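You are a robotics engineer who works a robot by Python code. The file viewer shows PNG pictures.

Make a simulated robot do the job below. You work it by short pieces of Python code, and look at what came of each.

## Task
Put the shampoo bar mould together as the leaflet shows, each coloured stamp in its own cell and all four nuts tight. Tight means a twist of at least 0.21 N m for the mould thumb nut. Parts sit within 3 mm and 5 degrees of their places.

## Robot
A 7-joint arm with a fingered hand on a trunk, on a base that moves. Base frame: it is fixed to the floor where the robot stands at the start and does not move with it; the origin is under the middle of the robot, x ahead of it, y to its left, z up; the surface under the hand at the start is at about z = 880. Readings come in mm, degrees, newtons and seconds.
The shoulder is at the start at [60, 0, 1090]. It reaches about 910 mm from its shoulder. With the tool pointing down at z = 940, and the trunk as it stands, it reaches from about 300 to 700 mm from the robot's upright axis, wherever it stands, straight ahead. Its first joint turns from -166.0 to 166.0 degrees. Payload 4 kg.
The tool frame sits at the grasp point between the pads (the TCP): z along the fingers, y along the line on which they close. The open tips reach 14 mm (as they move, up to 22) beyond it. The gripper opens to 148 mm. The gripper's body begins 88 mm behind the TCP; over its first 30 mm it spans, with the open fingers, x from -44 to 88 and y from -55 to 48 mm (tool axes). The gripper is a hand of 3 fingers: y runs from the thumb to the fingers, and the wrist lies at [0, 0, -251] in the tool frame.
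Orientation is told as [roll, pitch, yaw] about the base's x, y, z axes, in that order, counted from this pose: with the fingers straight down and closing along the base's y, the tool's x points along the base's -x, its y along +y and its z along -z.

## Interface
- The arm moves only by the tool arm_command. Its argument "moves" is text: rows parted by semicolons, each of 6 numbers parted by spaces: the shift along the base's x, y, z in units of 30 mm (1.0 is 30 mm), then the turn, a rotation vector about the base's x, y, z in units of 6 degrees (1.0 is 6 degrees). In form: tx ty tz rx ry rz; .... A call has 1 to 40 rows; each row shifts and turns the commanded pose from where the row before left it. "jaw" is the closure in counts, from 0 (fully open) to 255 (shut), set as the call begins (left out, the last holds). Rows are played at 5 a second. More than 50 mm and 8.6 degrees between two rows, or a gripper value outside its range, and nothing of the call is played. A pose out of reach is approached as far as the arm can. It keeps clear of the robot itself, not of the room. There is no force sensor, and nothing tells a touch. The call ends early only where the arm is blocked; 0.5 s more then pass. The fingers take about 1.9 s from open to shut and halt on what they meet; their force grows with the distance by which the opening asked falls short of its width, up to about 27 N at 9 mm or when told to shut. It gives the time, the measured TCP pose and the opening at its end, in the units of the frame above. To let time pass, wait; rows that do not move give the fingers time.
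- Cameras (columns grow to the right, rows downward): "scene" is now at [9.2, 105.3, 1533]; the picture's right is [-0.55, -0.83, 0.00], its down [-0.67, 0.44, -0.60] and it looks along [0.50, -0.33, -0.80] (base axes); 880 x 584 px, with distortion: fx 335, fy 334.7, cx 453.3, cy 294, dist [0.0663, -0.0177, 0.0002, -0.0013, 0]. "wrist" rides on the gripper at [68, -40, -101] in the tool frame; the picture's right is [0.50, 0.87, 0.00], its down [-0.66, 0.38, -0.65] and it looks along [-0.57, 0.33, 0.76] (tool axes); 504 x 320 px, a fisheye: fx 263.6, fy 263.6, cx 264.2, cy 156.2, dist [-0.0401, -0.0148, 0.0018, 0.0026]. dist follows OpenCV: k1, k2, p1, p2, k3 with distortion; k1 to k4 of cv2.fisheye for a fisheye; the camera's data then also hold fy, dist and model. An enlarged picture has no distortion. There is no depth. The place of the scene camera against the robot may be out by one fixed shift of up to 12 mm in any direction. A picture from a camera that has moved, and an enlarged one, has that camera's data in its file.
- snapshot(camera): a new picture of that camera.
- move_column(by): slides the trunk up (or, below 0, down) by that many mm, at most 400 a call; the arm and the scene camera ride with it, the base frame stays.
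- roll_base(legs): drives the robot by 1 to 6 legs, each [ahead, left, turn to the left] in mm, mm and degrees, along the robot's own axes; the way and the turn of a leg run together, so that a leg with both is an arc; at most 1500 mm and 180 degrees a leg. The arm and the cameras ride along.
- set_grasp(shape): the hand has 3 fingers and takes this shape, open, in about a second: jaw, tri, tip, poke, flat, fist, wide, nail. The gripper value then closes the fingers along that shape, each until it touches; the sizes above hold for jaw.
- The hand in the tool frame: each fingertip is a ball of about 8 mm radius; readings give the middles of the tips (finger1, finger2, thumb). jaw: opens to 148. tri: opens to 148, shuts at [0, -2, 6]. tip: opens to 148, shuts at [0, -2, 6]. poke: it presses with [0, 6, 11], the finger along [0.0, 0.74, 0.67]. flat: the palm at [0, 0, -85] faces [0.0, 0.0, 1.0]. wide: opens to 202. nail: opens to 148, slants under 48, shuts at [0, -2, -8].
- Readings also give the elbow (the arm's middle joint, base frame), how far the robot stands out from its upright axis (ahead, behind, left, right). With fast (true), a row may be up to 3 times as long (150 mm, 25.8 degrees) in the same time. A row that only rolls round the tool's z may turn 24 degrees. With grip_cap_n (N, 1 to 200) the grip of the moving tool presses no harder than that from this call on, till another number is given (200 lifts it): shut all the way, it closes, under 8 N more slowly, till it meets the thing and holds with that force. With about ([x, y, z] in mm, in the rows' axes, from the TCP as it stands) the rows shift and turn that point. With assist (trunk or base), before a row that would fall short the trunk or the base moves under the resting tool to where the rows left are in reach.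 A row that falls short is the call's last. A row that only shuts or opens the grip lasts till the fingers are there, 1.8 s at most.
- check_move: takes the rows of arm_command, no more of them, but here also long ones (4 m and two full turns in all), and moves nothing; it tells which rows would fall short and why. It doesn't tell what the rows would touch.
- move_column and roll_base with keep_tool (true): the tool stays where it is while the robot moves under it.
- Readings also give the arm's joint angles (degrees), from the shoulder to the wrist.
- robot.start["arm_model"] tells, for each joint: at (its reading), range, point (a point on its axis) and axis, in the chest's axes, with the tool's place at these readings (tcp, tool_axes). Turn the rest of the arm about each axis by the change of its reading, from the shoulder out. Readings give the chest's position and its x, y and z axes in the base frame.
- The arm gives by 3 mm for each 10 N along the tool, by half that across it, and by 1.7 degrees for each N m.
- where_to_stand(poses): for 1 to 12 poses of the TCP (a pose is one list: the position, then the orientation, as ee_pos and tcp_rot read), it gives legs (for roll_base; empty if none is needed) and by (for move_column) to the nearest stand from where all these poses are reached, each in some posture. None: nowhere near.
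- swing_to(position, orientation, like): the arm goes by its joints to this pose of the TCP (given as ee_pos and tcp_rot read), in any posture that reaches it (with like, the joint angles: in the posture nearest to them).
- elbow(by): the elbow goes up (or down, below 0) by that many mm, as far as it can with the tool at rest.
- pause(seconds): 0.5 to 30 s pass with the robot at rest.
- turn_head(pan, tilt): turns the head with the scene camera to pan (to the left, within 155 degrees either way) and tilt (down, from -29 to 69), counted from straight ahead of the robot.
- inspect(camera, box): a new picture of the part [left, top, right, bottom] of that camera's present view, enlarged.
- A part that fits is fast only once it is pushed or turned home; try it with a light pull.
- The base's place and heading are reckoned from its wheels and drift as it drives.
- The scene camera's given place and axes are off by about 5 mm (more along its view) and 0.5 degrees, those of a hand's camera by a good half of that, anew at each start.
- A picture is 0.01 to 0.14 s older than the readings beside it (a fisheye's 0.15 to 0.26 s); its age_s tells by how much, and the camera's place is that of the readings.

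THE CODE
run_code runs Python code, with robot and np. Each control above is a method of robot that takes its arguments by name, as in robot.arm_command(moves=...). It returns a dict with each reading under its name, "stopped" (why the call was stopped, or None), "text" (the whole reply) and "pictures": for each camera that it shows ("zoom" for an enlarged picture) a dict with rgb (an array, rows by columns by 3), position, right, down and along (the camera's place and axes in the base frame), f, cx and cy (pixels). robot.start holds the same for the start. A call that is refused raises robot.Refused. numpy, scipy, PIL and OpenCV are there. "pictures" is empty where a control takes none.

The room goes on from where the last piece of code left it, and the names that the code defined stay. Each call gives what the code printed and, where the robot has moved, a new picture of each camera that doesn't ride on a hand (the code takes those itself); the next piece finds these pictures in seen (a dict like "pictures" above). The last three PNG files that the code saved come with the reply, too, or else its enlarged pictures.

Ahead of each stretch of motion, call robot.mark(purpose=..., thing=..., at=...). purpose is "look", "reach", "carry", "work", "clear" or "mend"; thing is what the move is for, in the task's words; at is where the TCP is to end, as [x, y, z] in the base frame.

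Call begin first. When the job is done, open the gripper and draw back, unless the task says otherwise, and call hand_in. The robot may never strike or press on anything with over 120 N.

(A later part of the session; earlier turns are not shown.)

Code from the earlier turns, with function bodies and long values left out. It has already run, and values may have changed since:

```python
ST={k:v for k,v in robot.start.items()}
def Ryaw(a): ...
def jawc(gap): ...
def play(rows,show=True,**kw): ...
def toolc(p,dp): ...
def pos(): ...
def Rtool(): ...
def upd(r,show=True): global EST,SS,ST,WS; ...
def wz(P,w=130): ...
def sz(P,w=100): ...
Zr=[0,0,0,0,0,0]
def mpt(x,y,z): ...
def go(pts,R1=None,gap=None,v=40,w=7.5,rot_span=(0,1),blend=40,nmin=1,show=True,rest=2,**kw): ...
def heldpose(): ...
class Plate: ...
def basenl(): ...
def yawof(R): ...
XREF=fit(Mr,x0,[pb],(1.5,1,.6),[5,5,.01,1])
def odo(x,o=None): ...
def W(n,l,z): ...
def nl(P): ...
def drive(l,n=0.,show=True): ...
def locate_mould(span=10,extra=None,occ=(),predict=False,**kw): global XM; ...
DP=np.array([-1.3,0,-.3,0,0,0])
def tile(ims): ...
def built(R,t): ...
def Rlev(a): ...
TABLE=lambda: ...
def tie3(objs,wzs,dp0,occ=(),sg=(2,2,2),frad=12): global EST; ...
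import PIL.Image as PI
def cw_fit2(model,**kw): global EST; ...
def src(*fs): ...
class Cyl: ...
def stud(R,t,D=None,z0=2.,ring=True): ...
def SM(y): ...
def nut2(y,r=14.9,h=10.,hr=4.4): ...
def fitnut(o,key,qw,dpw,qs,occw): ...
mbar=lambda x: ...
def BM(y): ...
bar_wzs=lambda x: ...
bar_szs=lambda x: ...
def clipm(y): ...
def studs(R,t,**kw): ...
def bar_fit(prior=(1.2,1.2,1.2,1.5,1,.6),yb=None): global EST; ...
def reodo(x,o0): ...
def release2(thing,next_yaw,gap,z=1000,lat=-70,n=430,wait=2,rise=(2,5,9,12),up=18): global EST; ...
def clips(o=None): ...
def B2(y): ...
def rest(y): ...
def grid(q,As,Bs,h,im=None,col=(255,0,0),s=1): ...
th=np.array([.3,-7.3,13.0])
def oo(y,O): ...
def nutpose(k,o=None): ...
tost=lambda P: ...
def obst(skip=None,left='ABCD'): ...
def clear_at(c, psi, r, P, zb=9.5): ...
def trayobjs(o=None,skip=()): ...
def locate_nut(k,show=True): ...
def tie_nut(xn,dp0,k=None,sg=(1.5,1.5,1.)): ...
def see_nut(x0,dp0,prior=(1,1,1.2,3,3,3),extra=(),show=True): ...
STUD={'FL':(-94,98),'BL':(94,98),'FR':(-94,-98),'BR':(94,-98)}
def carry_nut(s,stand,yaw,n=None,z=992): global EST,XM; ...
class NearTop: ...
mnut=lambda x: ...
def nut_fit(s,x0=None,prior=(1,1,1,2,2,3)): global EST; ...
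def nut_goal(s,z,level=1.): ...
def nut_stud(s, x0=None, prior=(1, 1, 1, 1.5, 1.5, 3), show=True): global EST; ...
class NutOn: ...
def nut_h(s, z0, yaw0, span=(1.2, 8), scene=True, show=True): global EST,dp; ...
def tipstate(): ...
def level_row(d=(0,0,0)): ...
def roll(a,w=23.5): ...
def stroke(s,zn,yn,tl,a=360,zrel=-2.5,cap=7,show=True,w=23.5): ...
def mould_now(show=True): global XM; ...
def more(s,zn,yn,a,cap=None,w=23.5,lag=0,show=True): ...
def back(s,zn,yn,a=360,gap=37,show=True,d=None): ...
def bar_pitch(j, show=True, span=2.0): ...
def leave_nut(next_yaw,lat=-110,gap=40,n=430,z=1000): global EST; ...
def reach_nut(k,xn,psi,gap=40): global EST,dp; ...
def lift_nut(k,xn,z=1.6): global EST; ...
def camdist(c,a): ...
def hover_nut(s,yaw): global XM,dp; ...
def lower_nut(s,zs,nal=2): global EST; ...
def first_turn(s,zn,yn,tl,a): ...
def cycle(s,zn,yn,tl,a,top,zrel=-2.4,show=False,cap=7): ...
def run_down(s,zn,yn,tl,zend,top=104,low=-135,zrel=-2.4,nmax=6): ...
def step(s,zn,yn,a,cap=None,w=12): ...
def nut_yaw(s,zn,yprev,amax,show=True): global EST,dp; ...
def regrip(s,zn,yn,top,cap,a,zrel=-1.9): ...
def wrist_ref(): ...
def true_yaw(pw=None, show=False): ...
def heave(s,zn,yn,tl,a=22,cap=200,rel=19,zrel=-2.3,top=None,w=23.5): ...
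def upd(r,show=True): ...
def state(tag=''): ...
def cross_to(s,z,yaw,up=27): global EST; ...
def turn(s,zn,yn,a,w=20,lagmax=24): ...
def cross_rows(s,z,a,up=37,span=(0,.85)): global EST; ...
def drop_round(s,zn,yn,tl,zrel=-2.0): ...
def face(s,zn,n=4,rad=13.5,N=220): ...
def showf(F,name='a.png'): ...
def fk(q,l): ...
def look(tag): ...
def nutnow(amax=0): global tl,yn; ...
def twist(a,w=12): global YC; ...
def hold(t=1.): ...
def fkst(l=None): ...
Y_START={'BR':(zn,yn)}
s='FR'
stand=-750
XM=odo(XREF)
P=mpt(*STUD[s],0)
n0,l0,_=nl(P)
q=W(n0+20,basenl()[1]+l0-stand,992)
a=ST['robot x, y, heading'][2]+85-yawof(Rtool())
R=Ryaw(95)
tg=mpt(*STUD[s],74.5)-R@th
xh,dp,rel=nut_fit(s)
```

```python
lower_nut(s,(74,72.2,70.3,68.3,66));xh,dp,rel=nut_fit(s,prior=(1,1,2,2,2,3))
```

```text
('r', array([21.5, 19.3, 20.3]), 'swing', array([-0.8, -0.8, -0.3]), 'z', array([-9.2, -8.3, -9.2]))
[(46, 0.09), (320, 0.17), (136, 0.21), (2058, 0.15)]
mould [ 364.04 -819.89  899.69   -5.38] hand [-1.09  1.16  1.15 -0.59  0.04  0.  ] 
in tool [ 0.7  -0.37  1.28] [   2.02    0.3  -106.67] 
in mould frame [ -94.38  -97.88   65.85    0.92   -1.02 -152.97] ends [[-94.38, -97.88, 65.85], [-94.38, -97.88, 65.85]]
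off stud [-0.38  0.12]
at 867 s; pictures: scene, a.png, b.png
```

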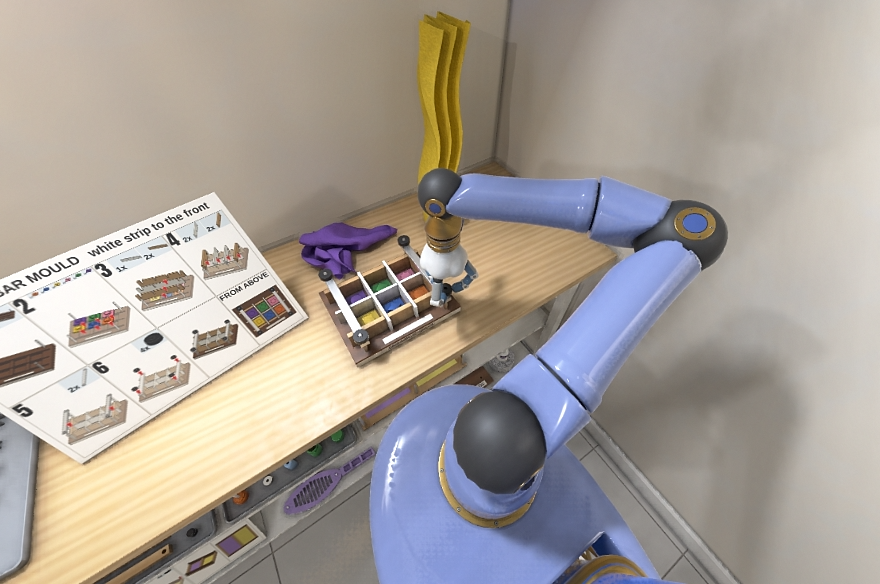

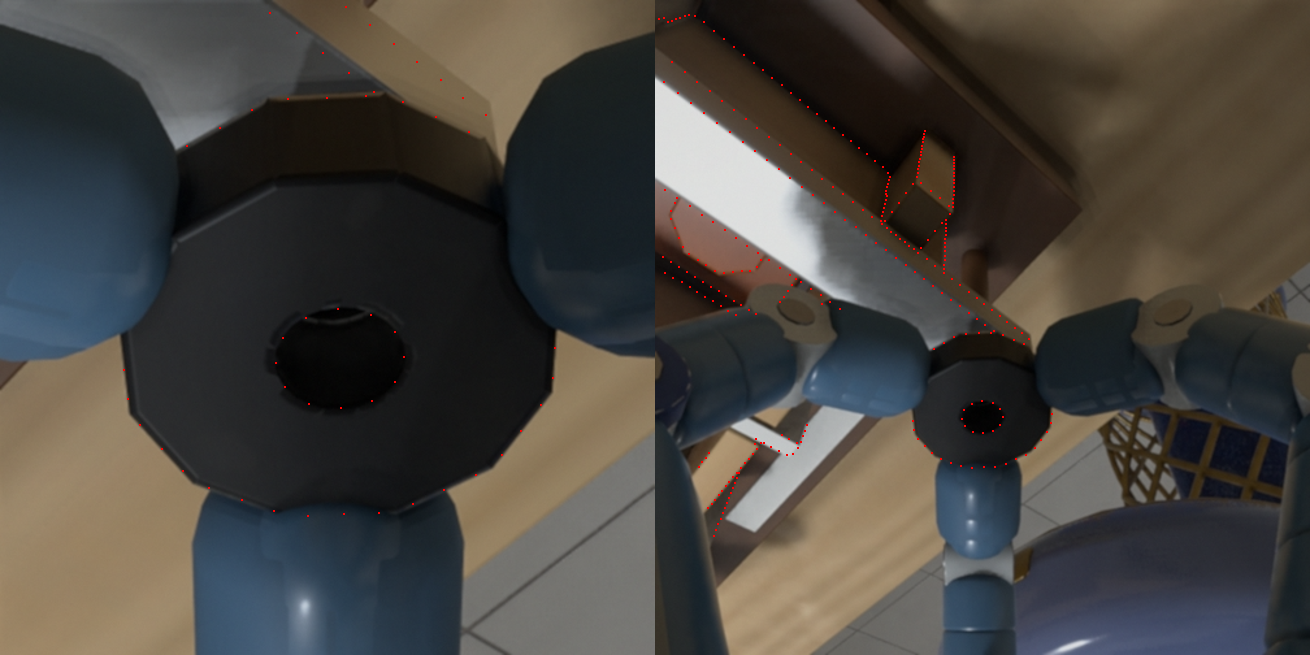

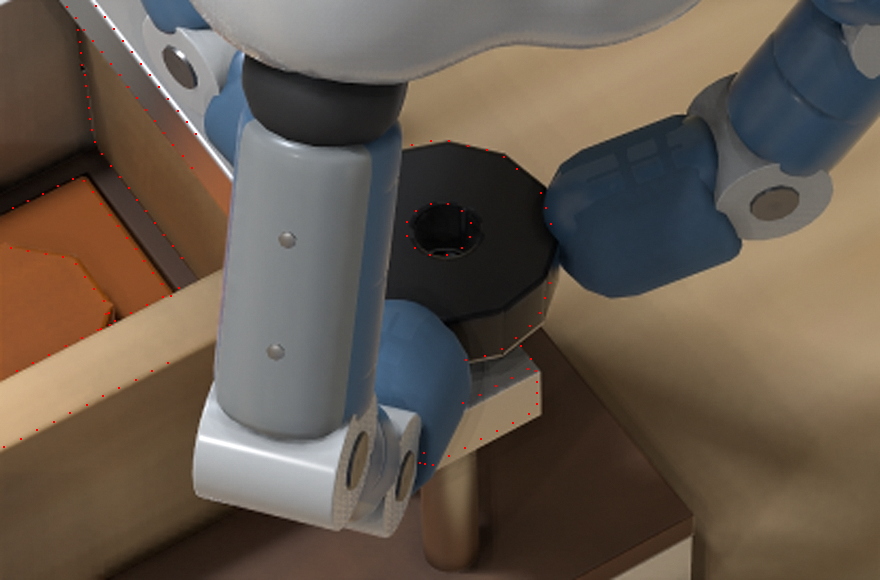

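```python
robot.mark(purpose='work',thing='mould thumb nut',at=list(map(float,mpt(*STUD[s],53))))
lower_nut(s,(63.8,61.5,59.4,58.0));zn,yn,tl=nut_h(s,59.6,xh[5]+240);print(ST["joints allow a turn about the tool's z of"],ST['finger_gap'])
```

```text
('r', array([20.1, 19.6, 20.3]), 'swing', array([ 0.8,  0. , -0.3]), 'z', array([-10.2,  -9.1,  -9.2]))
[(140, 0.03), (107, 0.08)]
nut z 59.69 (sd 0.15) yaw 81.3  tool-nut [0.11 0.36 0.44] tool yaw 95.09 rel 13.8 hand [-0.28  0.57  1.02] shift [-0.05 -0.18]
[360.0, -30.0] 27.0
at 869 s; pictures: scene, a.png
```

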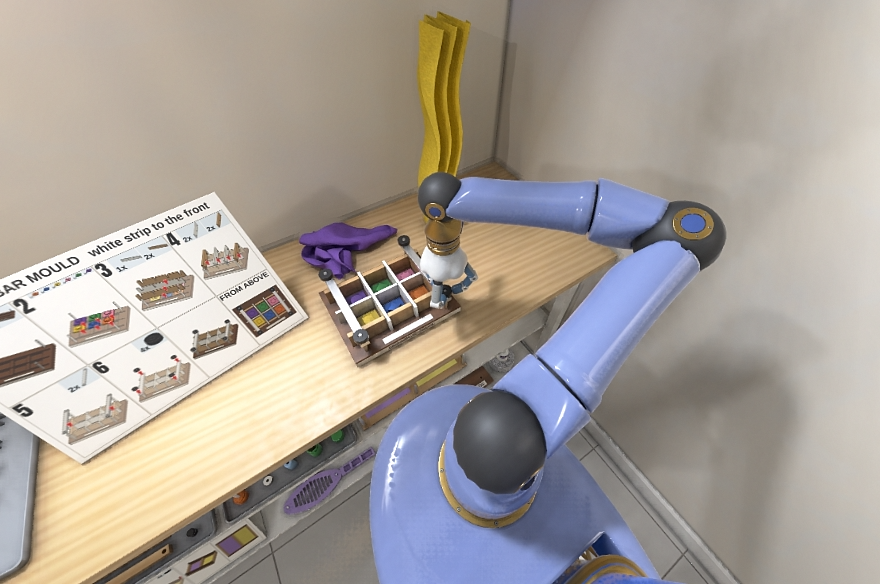

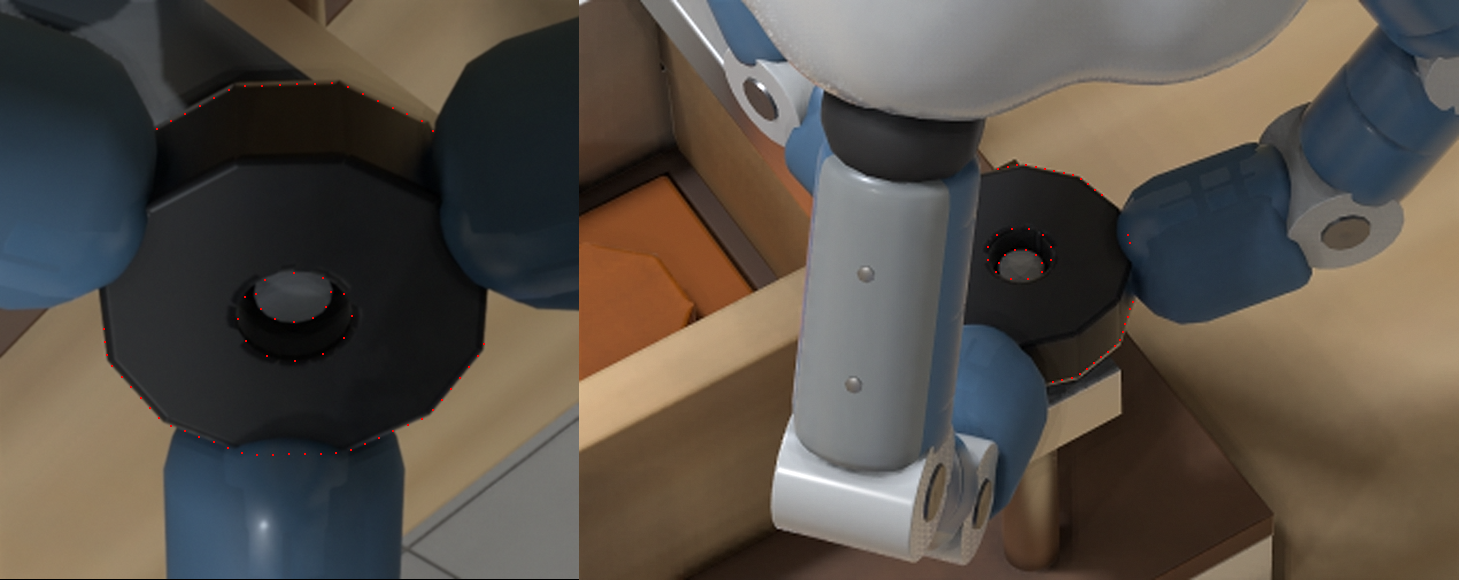

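```python
Y_START['FR']=(zn,yn)
play([level_row([-tl[0]*.8,-tl[1]*.8,-1.0])]+roll(-330)+[Zr,Zr],jaw=255,grip_cap_n=7,show=False);print(ST['joint angles'],tipstate(),ST['finger_gap'],ST['stopped'])
zn,yn,tl=nut_h(s,zn-1.25*330/360,yn-330+3,span=(1.,7))
```

```text
[-112.5, -15.4, -128.0, 128.3, -18.0, 43.6, 136.7] ('r', array([20.7, 19.3, 20.3]), 'swing', array([ 1.8,  1.2, -0.3]), 'z', array([-9.4, -8.5, -9.2])) 26.5 None
[(148, 0.07), (53, 0.04)]
nut z 58.49 (sd 0.18) yaw -246.5  tool-nut [-0.49  0.27  0.25] tool yaw 125.18 rel 11.7 hand [-1.49  0.96  0.15] shift [-0.21 -0.35]
at 873 s; pictures: scene, a.png
```

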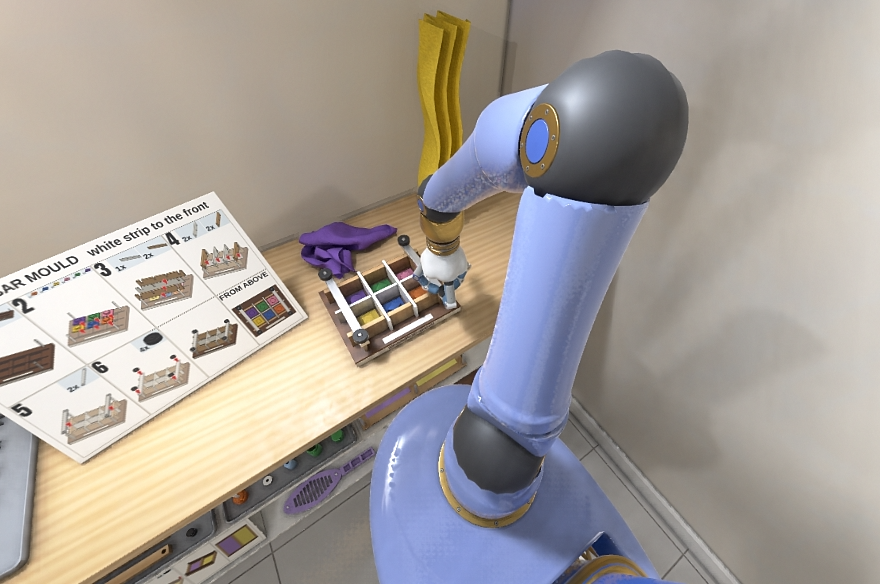

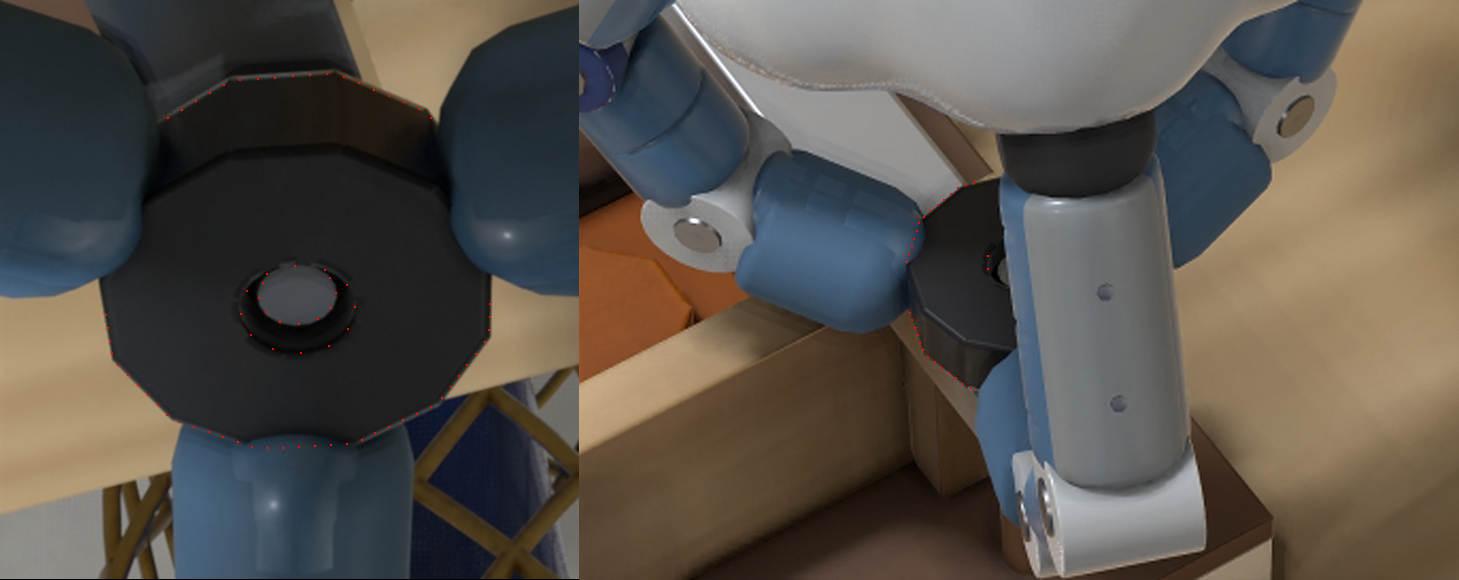

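```python
def unw(): 
    y=yawof(Rtool());return y-360 if (y>60 and ST['joint angles'][6]>60) else y
def cycle(s,zn,yn,top=114,low=-248,amax=400,zrel=-2.):
    want=yn+15+30*np.floor((top-yn-15)/30);a=min(want-low,amax)
    zn,yn,tl=back(s,zn,yn,want-unw(),show=False);zn,yn,tl=stroke(s,zn,yn,tl,a,zrel=zrel);print('   stroke',round(a),'gap',ST['finger_gap'],ST['stopped']);return zn,yn,tl
for i in range(2): zn,yn,tl=cycle(s,zn,yn)
```

```text
q [-93.0, -69.1, -80.8, 128.3, -67.8, 84.0, -151.7] allow [360.0, -20.0] tilt [0.0, -0.2]
[(178, 0.04), (104, 0.07)]
nut z 58.60 (sd 0.14) yaw -246.7  tool-nut [-0.67 -0.95 -1.22] tool yaw 98.42 rel 15.1 hand [-1.75 -0.25 -0.15] shift [-0.13 -0.29]
q [-112.9, -15.5, -128.6, 128.6, -18.0, 42.8, 150.2] ('r', array([20.4, 20.9, 21. ]), 'swing', array([-2.6,  1.7,  0.3]), 'z', array([-7.5, -8.7, -9.6]))
[(160, 0.04), (27, 0.07)]
nut z 57.35 (sd 0.15) yaw -590.8  tool-nut [-0.06 -0.39 -1.08] tool yaw 111.31 rel 12.1 hand [-0.79  0.04 -0.06] shift [-0.1  -0.18]
   stroke 347 gap 25.6 None
q [-93.1, -67.1, -81.5, 128.1, -67.0, 82.6, -138.3] allow [360.0, -40.0] tilt [0.0, 0.3]
[(185, 0.04), (162, 0.06)]
nut z 57.43 (sd 0.11) yaw -590.7  tool-nut [ 0.48 -0.28 -1.16] tool yaw 84.82 rel 15.5 hand [-2.52 -0.34 -0.54] shift [-0.15 -0.35]
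q [-114.3, -15.2, -130.4, 128.3, -16.6, 43.1, 148.3] ('r', array([21.5, 20.4, 20.9]), 'swing', array([ 3. , -0.3, -0.3]), 'z', array([-7.7, -9.1, -8.9]))
[(164, 0.06), (40, 0.07)]
nut z 55.97 (sd 0.15) yaw -917.9  tool-nut [-0.83  0.63 -1.19] tool yaw 111.97 rel 9.9 hand [-0.88  0.95  0.15] shift [-0.17 -0.27]
   stroke 332 gap 26.0 None
at 891 s; pictures: scene, a.png
```

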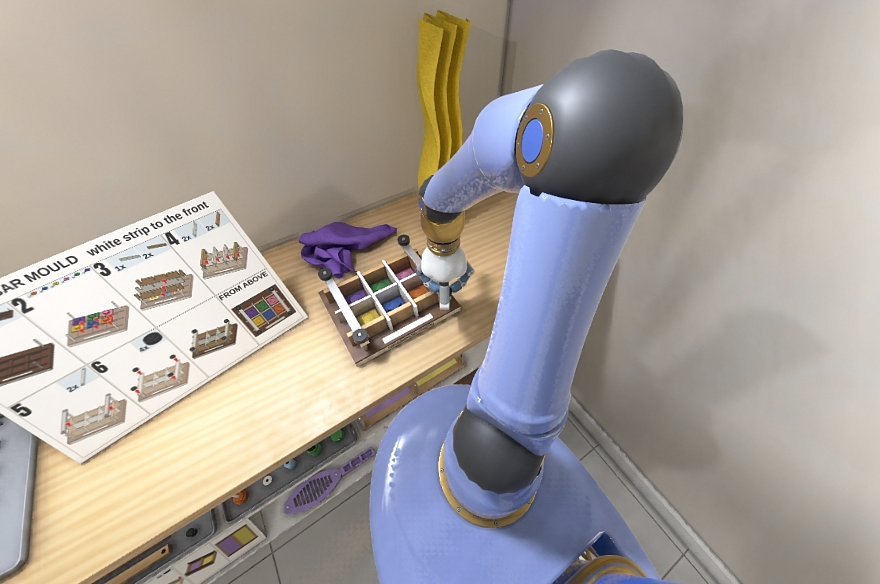

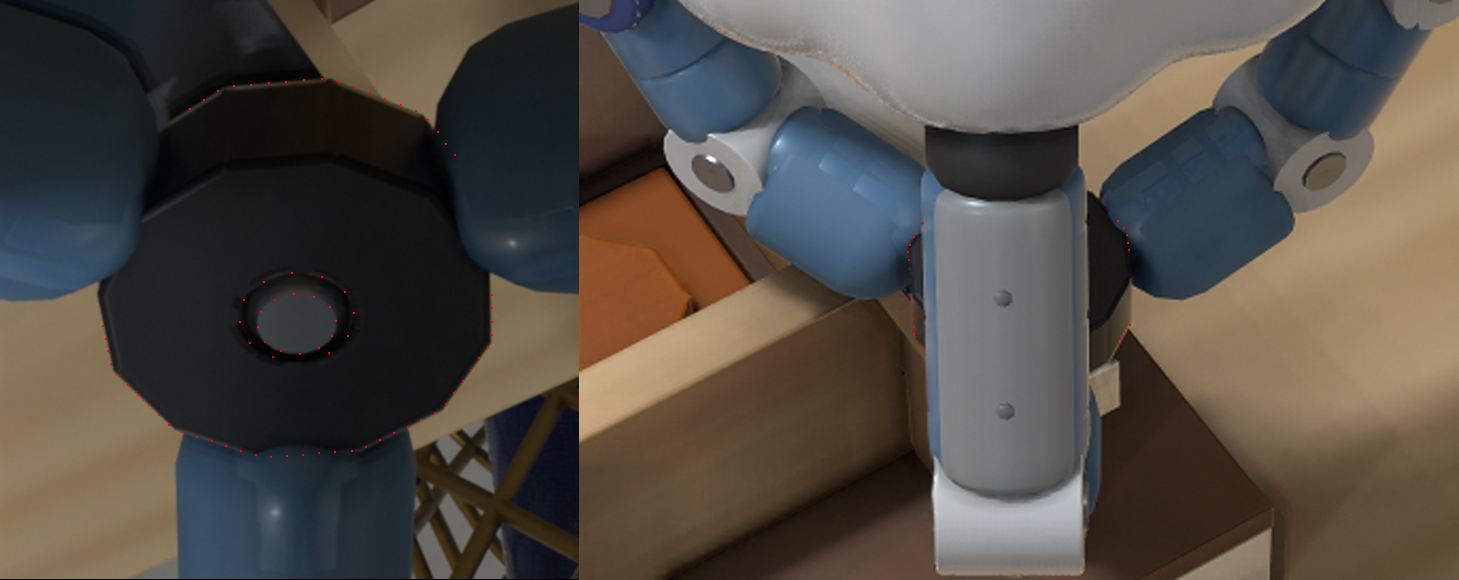

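```python
zn,yn,tl=cycle(s,zn,yn);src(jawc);print(tipstate())
```

```text
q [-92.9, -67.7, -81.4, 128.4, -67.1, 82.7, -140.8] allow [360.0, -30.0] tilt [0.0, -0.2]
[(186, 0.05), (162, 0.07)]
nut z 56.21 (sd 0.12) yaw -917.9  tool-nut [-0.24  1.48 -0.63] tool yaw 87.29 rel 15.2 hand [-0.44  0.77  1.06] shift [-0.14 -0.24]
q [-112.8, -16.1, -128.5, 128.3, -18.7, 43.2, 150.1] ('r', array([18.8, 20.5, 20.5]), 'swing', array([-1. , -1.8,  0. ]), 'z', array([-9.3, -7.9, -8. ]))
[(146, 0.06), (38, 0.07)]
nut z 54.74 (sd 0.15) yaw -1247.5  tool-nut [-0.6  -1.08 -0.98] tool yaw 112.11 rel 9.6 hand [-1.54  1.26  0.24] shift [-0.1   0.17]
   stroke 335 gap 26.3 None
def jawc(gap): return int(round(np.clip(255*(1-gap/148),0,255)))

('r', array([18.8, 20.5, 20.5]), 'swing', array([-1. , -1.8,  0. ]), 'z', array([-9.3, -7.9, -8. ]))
at 901 s; pictures: scene, a.png
```

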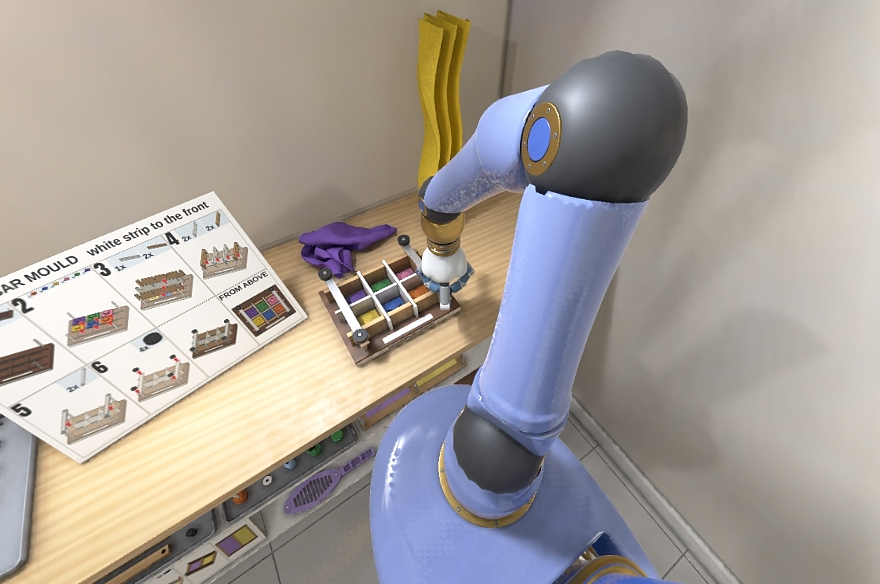

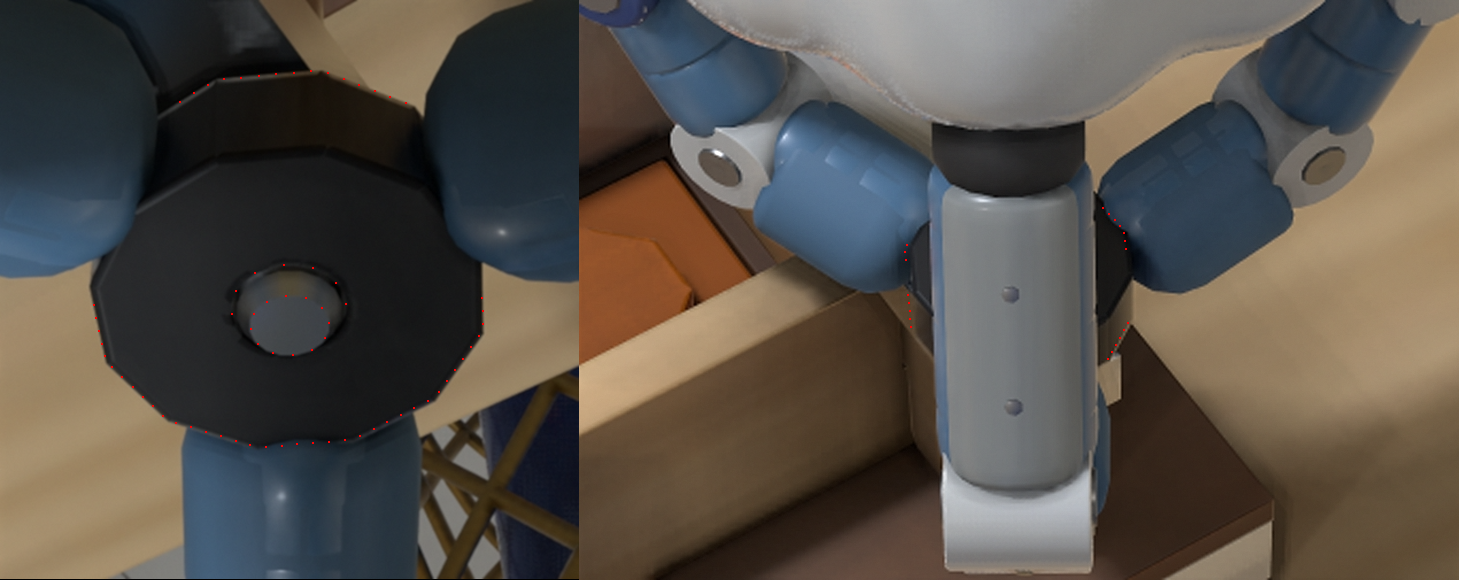

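```python
robot.mark(purpose='reach',thing='mould thumb nut',at=list(map(float,mpt(*STUD[s],zn+11.5))))
play([Zr]+[[0,0,d,0,0,0] for d in (3,8,12,11,6)],jaw=jawc(38),show=False)
upd(robot.set_grasp(shape='jaw'),False);print(ST['fingertips'],ST['finger_gap'])
want=yn+15+30*np.floor((60-yn-15)/30);play(roll(want-unw())+[Zr,Zr],jaw=jawc(39),show=False);EST=toolc(WS,dp);print(ST['fingertips'],ST['finger_gap'],tipstate(),pos()-mpt(*STUD[s],zn),yawof(Rtool()))
tile([PI.fromarray(wz(mpt(*STUD[s],70),220)['rgb']),PI.fromarray(sz(mpt(*STUD[s],90),80)['rgb'])]).save('a.png')
```

```text
[[70.1, 39.3, 5.8], [-71.4, 39.8, 6.7], [-0.2, -79.4, 7.3]] 140.3
[[22.9, 13.4, 6.0], [-22.7, 13.3, 6.3], [-0.5, -26.8, 5.9]] 38.9 ('r', array([26.5, 26.3, 26.8]), 'swing', array([ 0.3, -0.4, -1.1]), 'z', array([6. , 6.3, 5.9])) [-0.49  0.56 40.14] 57.350029117024945
at 908 s; pictures: scene, a.png
```

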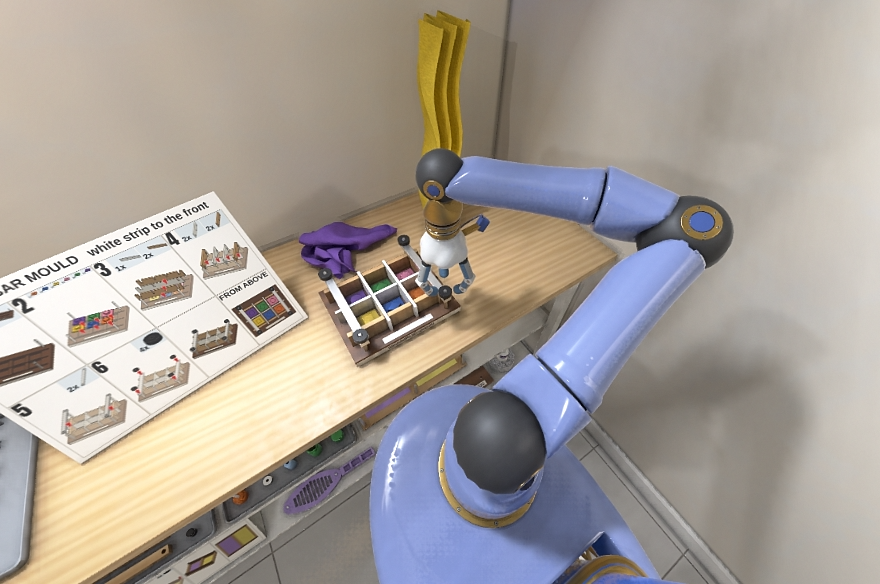

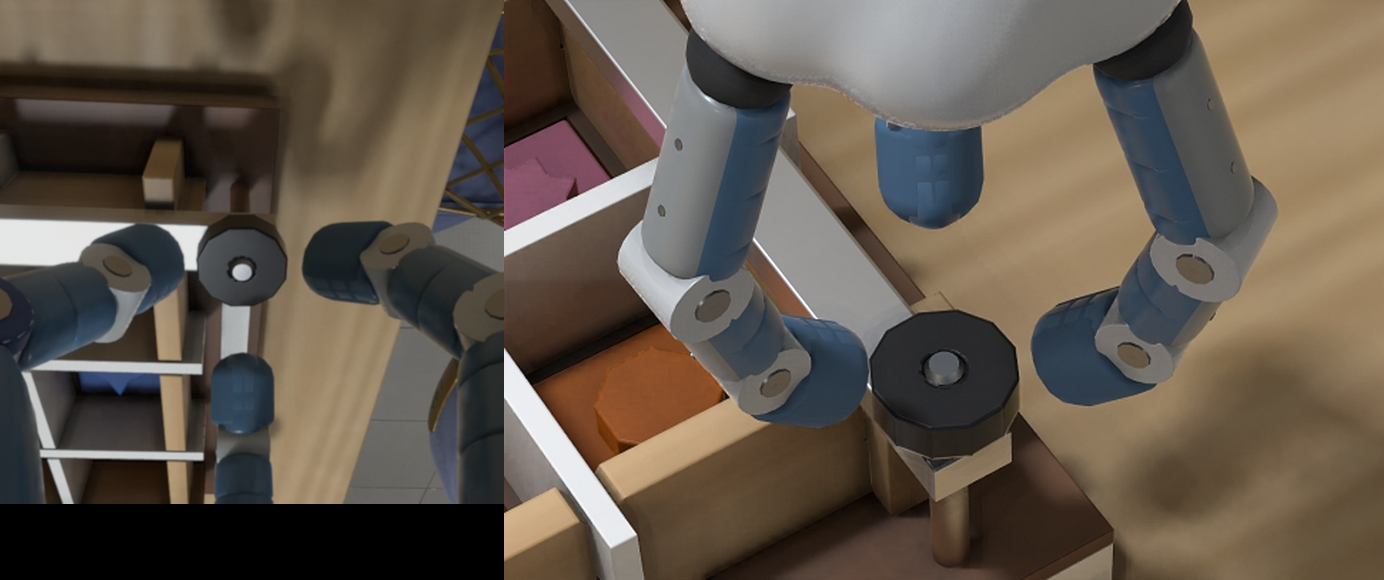

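```python
zn,yn,tl=nut_h(s,zn,yn,span=(.4,3),show=False);zn=54.8
h=12.2-tl[2];play([np.r_[-tl[:2]*.5,h*.15,0,0,0],np.r_[-tl[:2]*.5,h*.3,0,0,0],[0,0,h*.3,0,0,0],[0,0,h*.18,0,0,0],[0,0,h*.07,0,0,0],Zr,Zr],show=False);look('open')
z_,yn,tl=nut_h(s,zn,yn,span=(.4,3))
```

```text
[(173, 0.05), (181, 0.04)]
nut z 54.99 (sd 0.13) yaw -1247.8  tool-nut [-0.18 -0.41 40.27] tool yaw 57.35 rel 15.1 hand [-1.37 -0.09  0.62] shift [-0.14 -0.39]
open t 909.7 gap 38.9 fk [ 262.1 -909.2  965.9] [ 0.15 -0.03 57.31] camyaw 57.28 q7 -111.8 ('r', array([26.5, 26.3, 26.8]), 'swing', array([ 0.3, -0.4, -1.1]), 'z', array([6. , 6.3, 5.9]))
[(174, 0.05), (185, 0.06)]
nut z 55.08 (sd 0.12) yaw -1247.7  tool-nut [ 0.38 -0.38 12.47] tool yaw 57.28 rel 15.0 hand [-1.75  0.85 -0.47] shift [-0.25 -0.28]
at 910 s; pictures: scene, a.png
```

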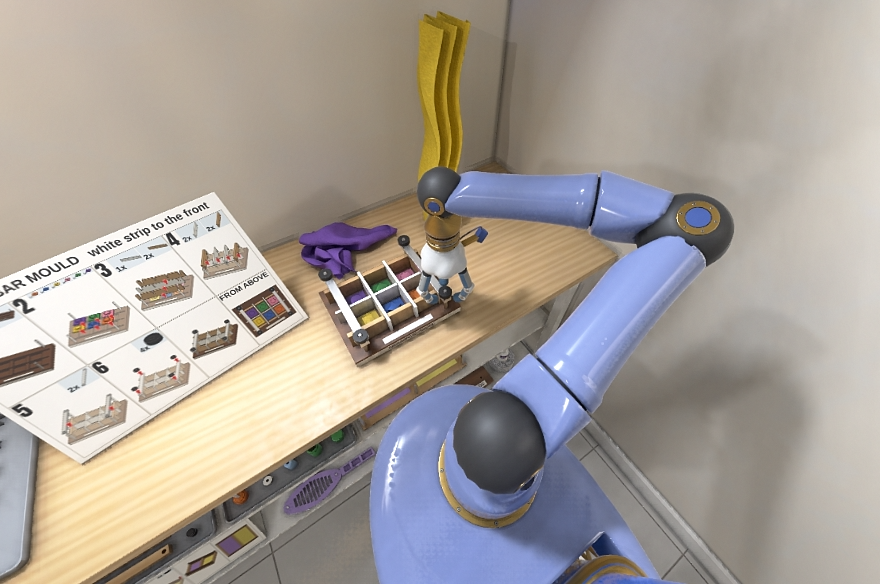

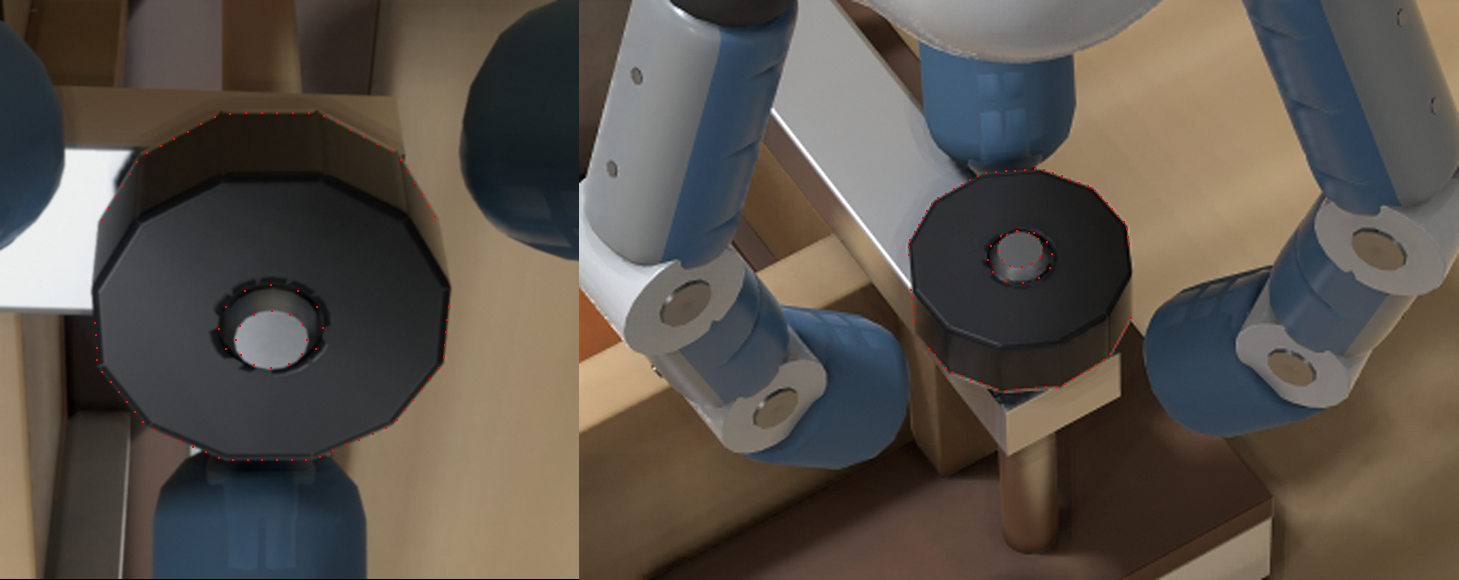

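```python
robot.mark(purpose='work',thing='mould thumb nut',at=list(map(float,pos()+[0,0,-1])))
YC=fkst()[1][2];zn=55.0
play([[0,0,-.8,0,0,0],Zr,Zr],jaw=255,grip_cap_n=14,show=False);look('gripped')
HIST=[]
def tw(a,w=20,lag=None,rest=2,**kw):
    # turn by a; the nut is taken to have fallen behind by -4..26 degrees (or round lag)
    global YC,yn,zn,tl
    YC-=a;play(roll(-a,w)+[Zr]*rest,show=False,**kw);look('turned');y0=yn-a+(min(a,22)/2 if lag is None else lag)
    z_,y_,tl=nut_yaw(s,zn-1.25*(yn-y0)/360,y0,0);y1=y0+(y_-y0+15)%30-15;zn-=1.25*(yn-y1)/360
    lg=(fkst()[1][2]-YC+180)%360-180;print('   >> nut %.1f of %.0f to %.1f; z by pitch %.2f; wrist lag %.2f'%(yn-y1,a,y1,zn,lg),ST['stopped']);yn=y1;HIST.append((s,ST['t'],yn,lg))
tw(170,23.5,lag=5)
```

```text
gripped t 911.4 gap 21.3 fk [ 261.6 -911.5  965.6] [-0.11  0.14 56.85] camyaw 56.89 q7 -111.4 ('r', array([17.9, 22.4, 19.5]), 'swing', array([ 0.6,  0.6, -1.2]), 'z', array([5.5, 6.1, 7.3]))
turned t 913.7 gap 21.4 fk [ 265.3 -908.5  967. ] [   0.2     0.07 -112.76] camyaw -112.65 q7 33.7 ('r', array([16.7, 20.1, 19.8]), 'swing', array([  1.8, -19.2,   0. ]), 'z', array([5.1, 4.9, 7.2]))
nut z 54.49 yaw -1391.8 rel 19.1 tool-nut [ 2.14  2.11 11.3 ] [(106, np.float64(18.1)), (106, np.float64(18.1)), (106, np.float64(18.1)), (106, np.float64(18.1)), (106, np.float64(18.2))]
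   >> nut 174.1 of 170 to -1421.8; z by pitch 54.40; wrist lag -0.06 None
at 914 s; pictures: scene, a.png
```

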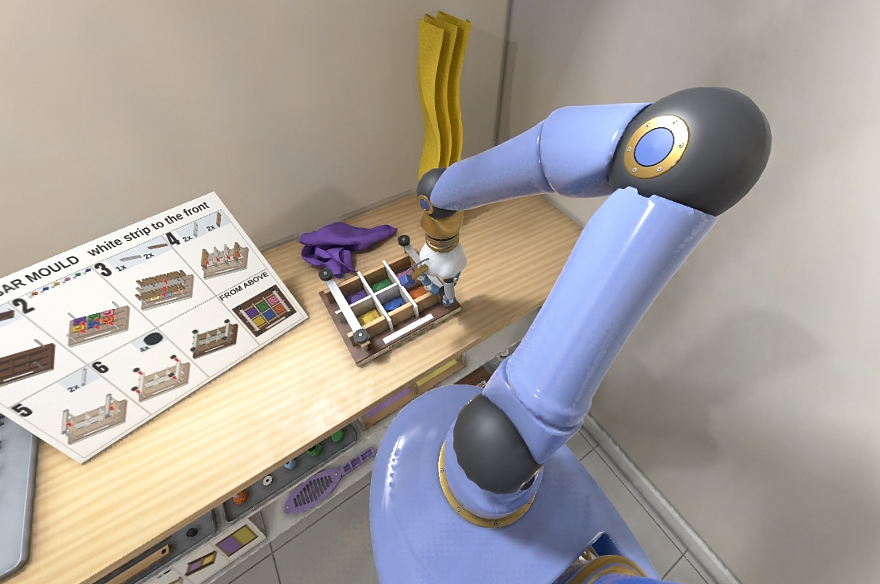

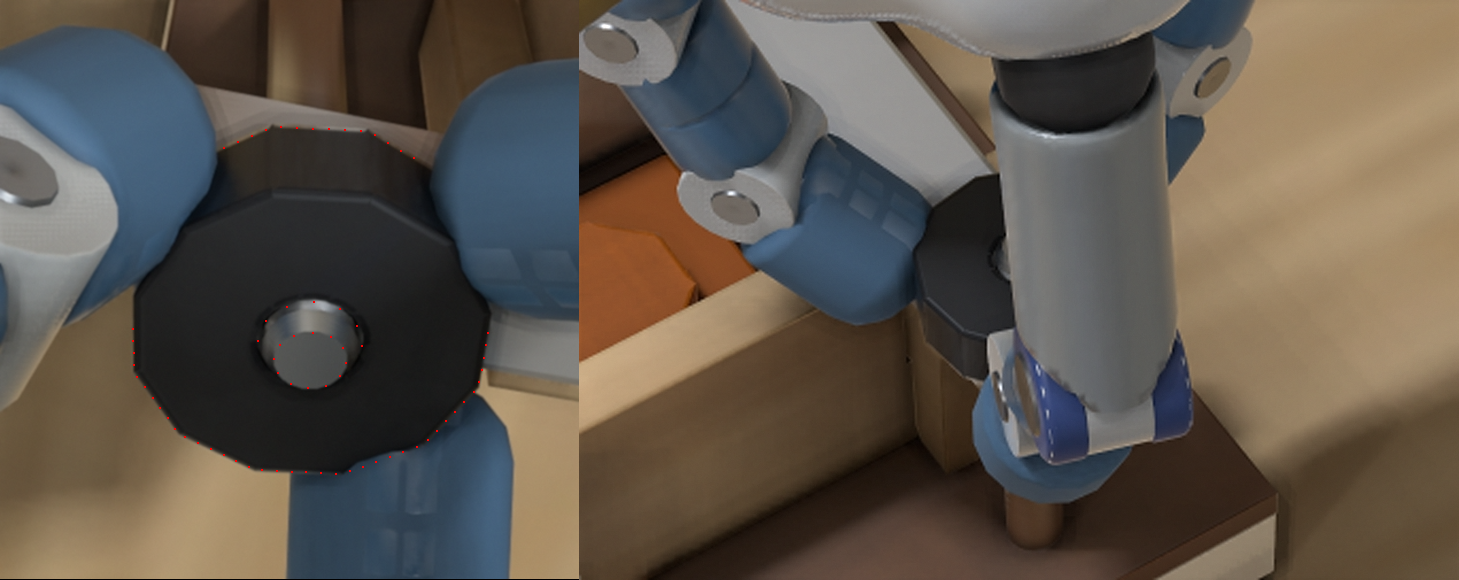

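```python
yn=-1391.8;zn=54.5
play([Zr,Zr],jaw=jawc(38),show=False);look('open');z_,y_,tl=nut_h(s,zn,yn,span=(.4,3));print(y_)
```

```text
open t 915.1 gap 37.9 fk [ 263.6 -910.4  964.3] [   0.13   -0.03 -112.63] camyaw -112.63 q7 33.4 ('r', array([27.6, 26.8, 26.4]), 'swing', array([-0.5, -1.7,  0.9]), 'z', array([5.6, 6. , 6.5]))
[(172, 0.04), (78, 0.08)]
nut z 54.63 (sd 0.15) yaw -1391.6  tool-nut [-0.46  0.55 11.13] tool yaw -112.63 rel 19.0 hand [-1.04  0.1  -0.28] shift [-0.04 -0.29]
-1391.6093390865021
at 915 s; pictures: scene, a.png
```

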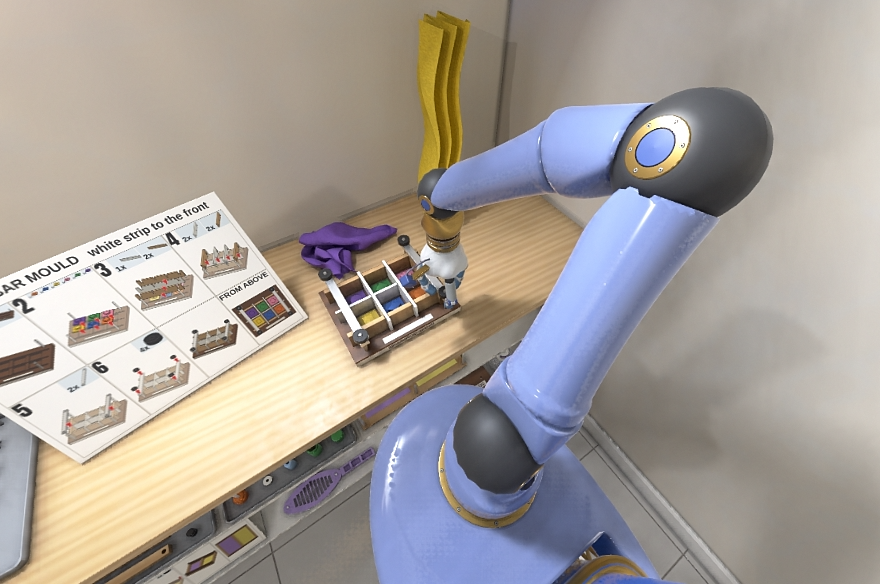

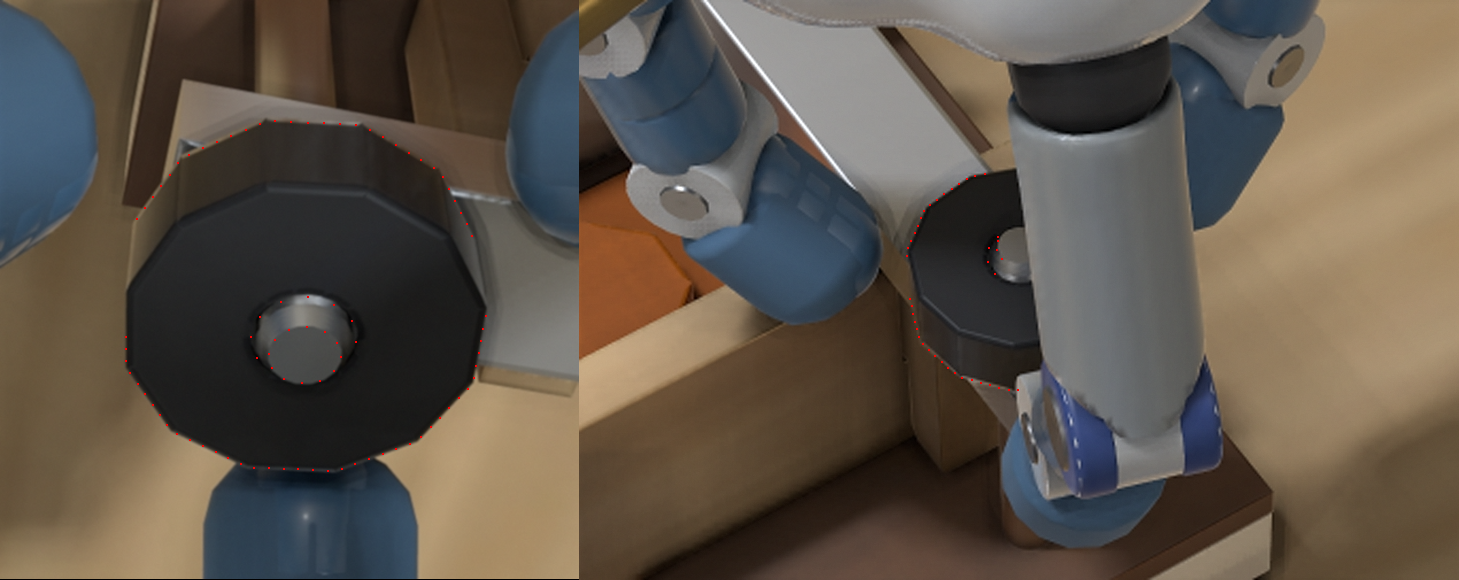

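```python
zn=54.5;yn=-1391.6;YC=fkst()[1][2]-3
play([[-tl[0],-tl[1],.5,0,0,-3],Zr,Zr],jaw=255,grip_cap_n=7,show=False);look('gripped')
tw(40,20,lag=8)
```

```text
gripped t 916.2 gap 24.2 fk [ 263.4 -911.8  964.8] [   0.07   -0.04 -115.73] camyaw -115.57 q7 35.5 ('r', array([20.9, 20.3, 19.4]), 'swing', array([ 0.7, -0.9, -0.6]), 'z', array([5.6, 5.7, 5.6]))
turned t 917.2 gap 22.3 fk [ 262.  -908.6  965.1] [  -0.31   -0.01 -155.37] camyaw -155.53 q7 66.4 ('r', array([21. , 21.8, 18.6]), 'swing', array([-27.3,  -9.2,  -0.3]), 'z', array([5.1, 6.2, 5.9]))
nut z 54.31 yaw -1423.0 rel 7.5 tool-nut [ 0.07  1.77 11.47] [(98, np.float64(16.5)), (99, np.float64(17.0)), (99, np.float64(17.1)), (99, np.float64(17.1)), (82, np.float64(20.0))]
   >> nut 31.4 of 40 to -1423.0; z by pitch 54.39; wrist lag 0.26 None
at 917 s; pictures: scene, a.png
```

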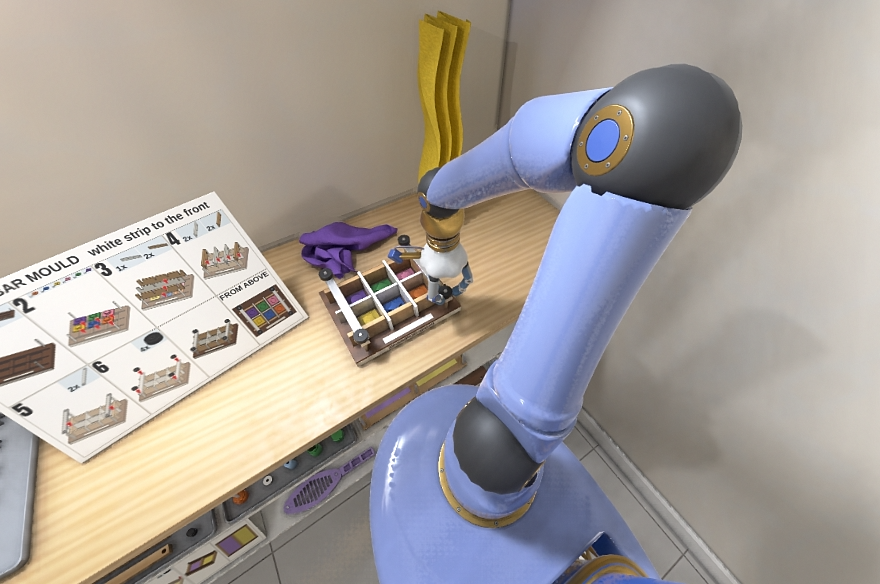

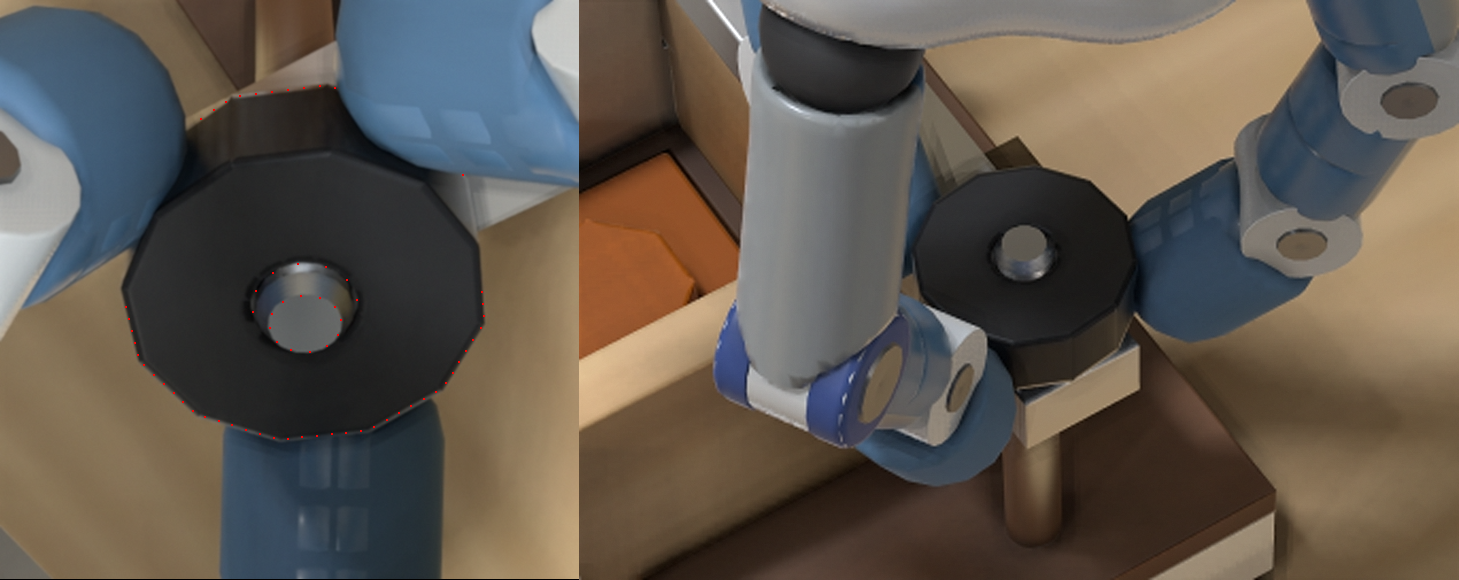

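```python
play([Zr,Zr],jaw=jawc(38),show=False);look('open');z_,y_,tl=nut_h(s,zn,yn,span=(.4,3),show=False);yn=y_
want=yn+16+30*np.round((-60-yn-16)/30)
play([level_row([-tl[0],-tl[1],12.9-tl[2]])]+roll(want-unw())+[Zr,Zr],show=False);look('open');z_,y_,tl=nut_h(s,zn,yn,span=(.4,3))
```

```text
open t 918.9 gap 39.0 fk [ 262.  -907.4  965.6] [  -0.37   -0.01 -155.25] camyaw -155.22 q7 66.3 ('r', array([30.5, 26.7, 26.5]), 'swing', array([-11.6,  -0.9,   0.4]), 'z', array([6.1, 6.5, 6.9]))
[(170, 0.07), (107, 0.1)]
nut z 54.50 (sd 0.15) yaw -1423.1  tool-nut [ 0.23  3.86 12.61] tool yaw -155.22 rel 7.9 hand [-1.01  1.18  0.61] shift [ 0.13 -0.42]
open t 921.3 gap 38.5 fk [ 261.4 -918.   965.3] [  0.25  -0.31 -57.73] camyaw -57.83 q7 -11.3 ('r', array([27.1, 29. , 26.5]), 'swing', array([-0.1, 14.4,  0.4]), 'z', array([6.7, 6.1, 6.9]))
[(74, 0.06), (44, 0.07)]
nut z 54.87 (sd 0.29) yaw -1429.4  tool-nut [-2.76 -8.38 12.16] tool yaw -57.82 rel 21.5 hand [-3.11  1.09  0.37] shift [ 0.05 -0.03]
at 921 s; pictures: scene, a.png
```

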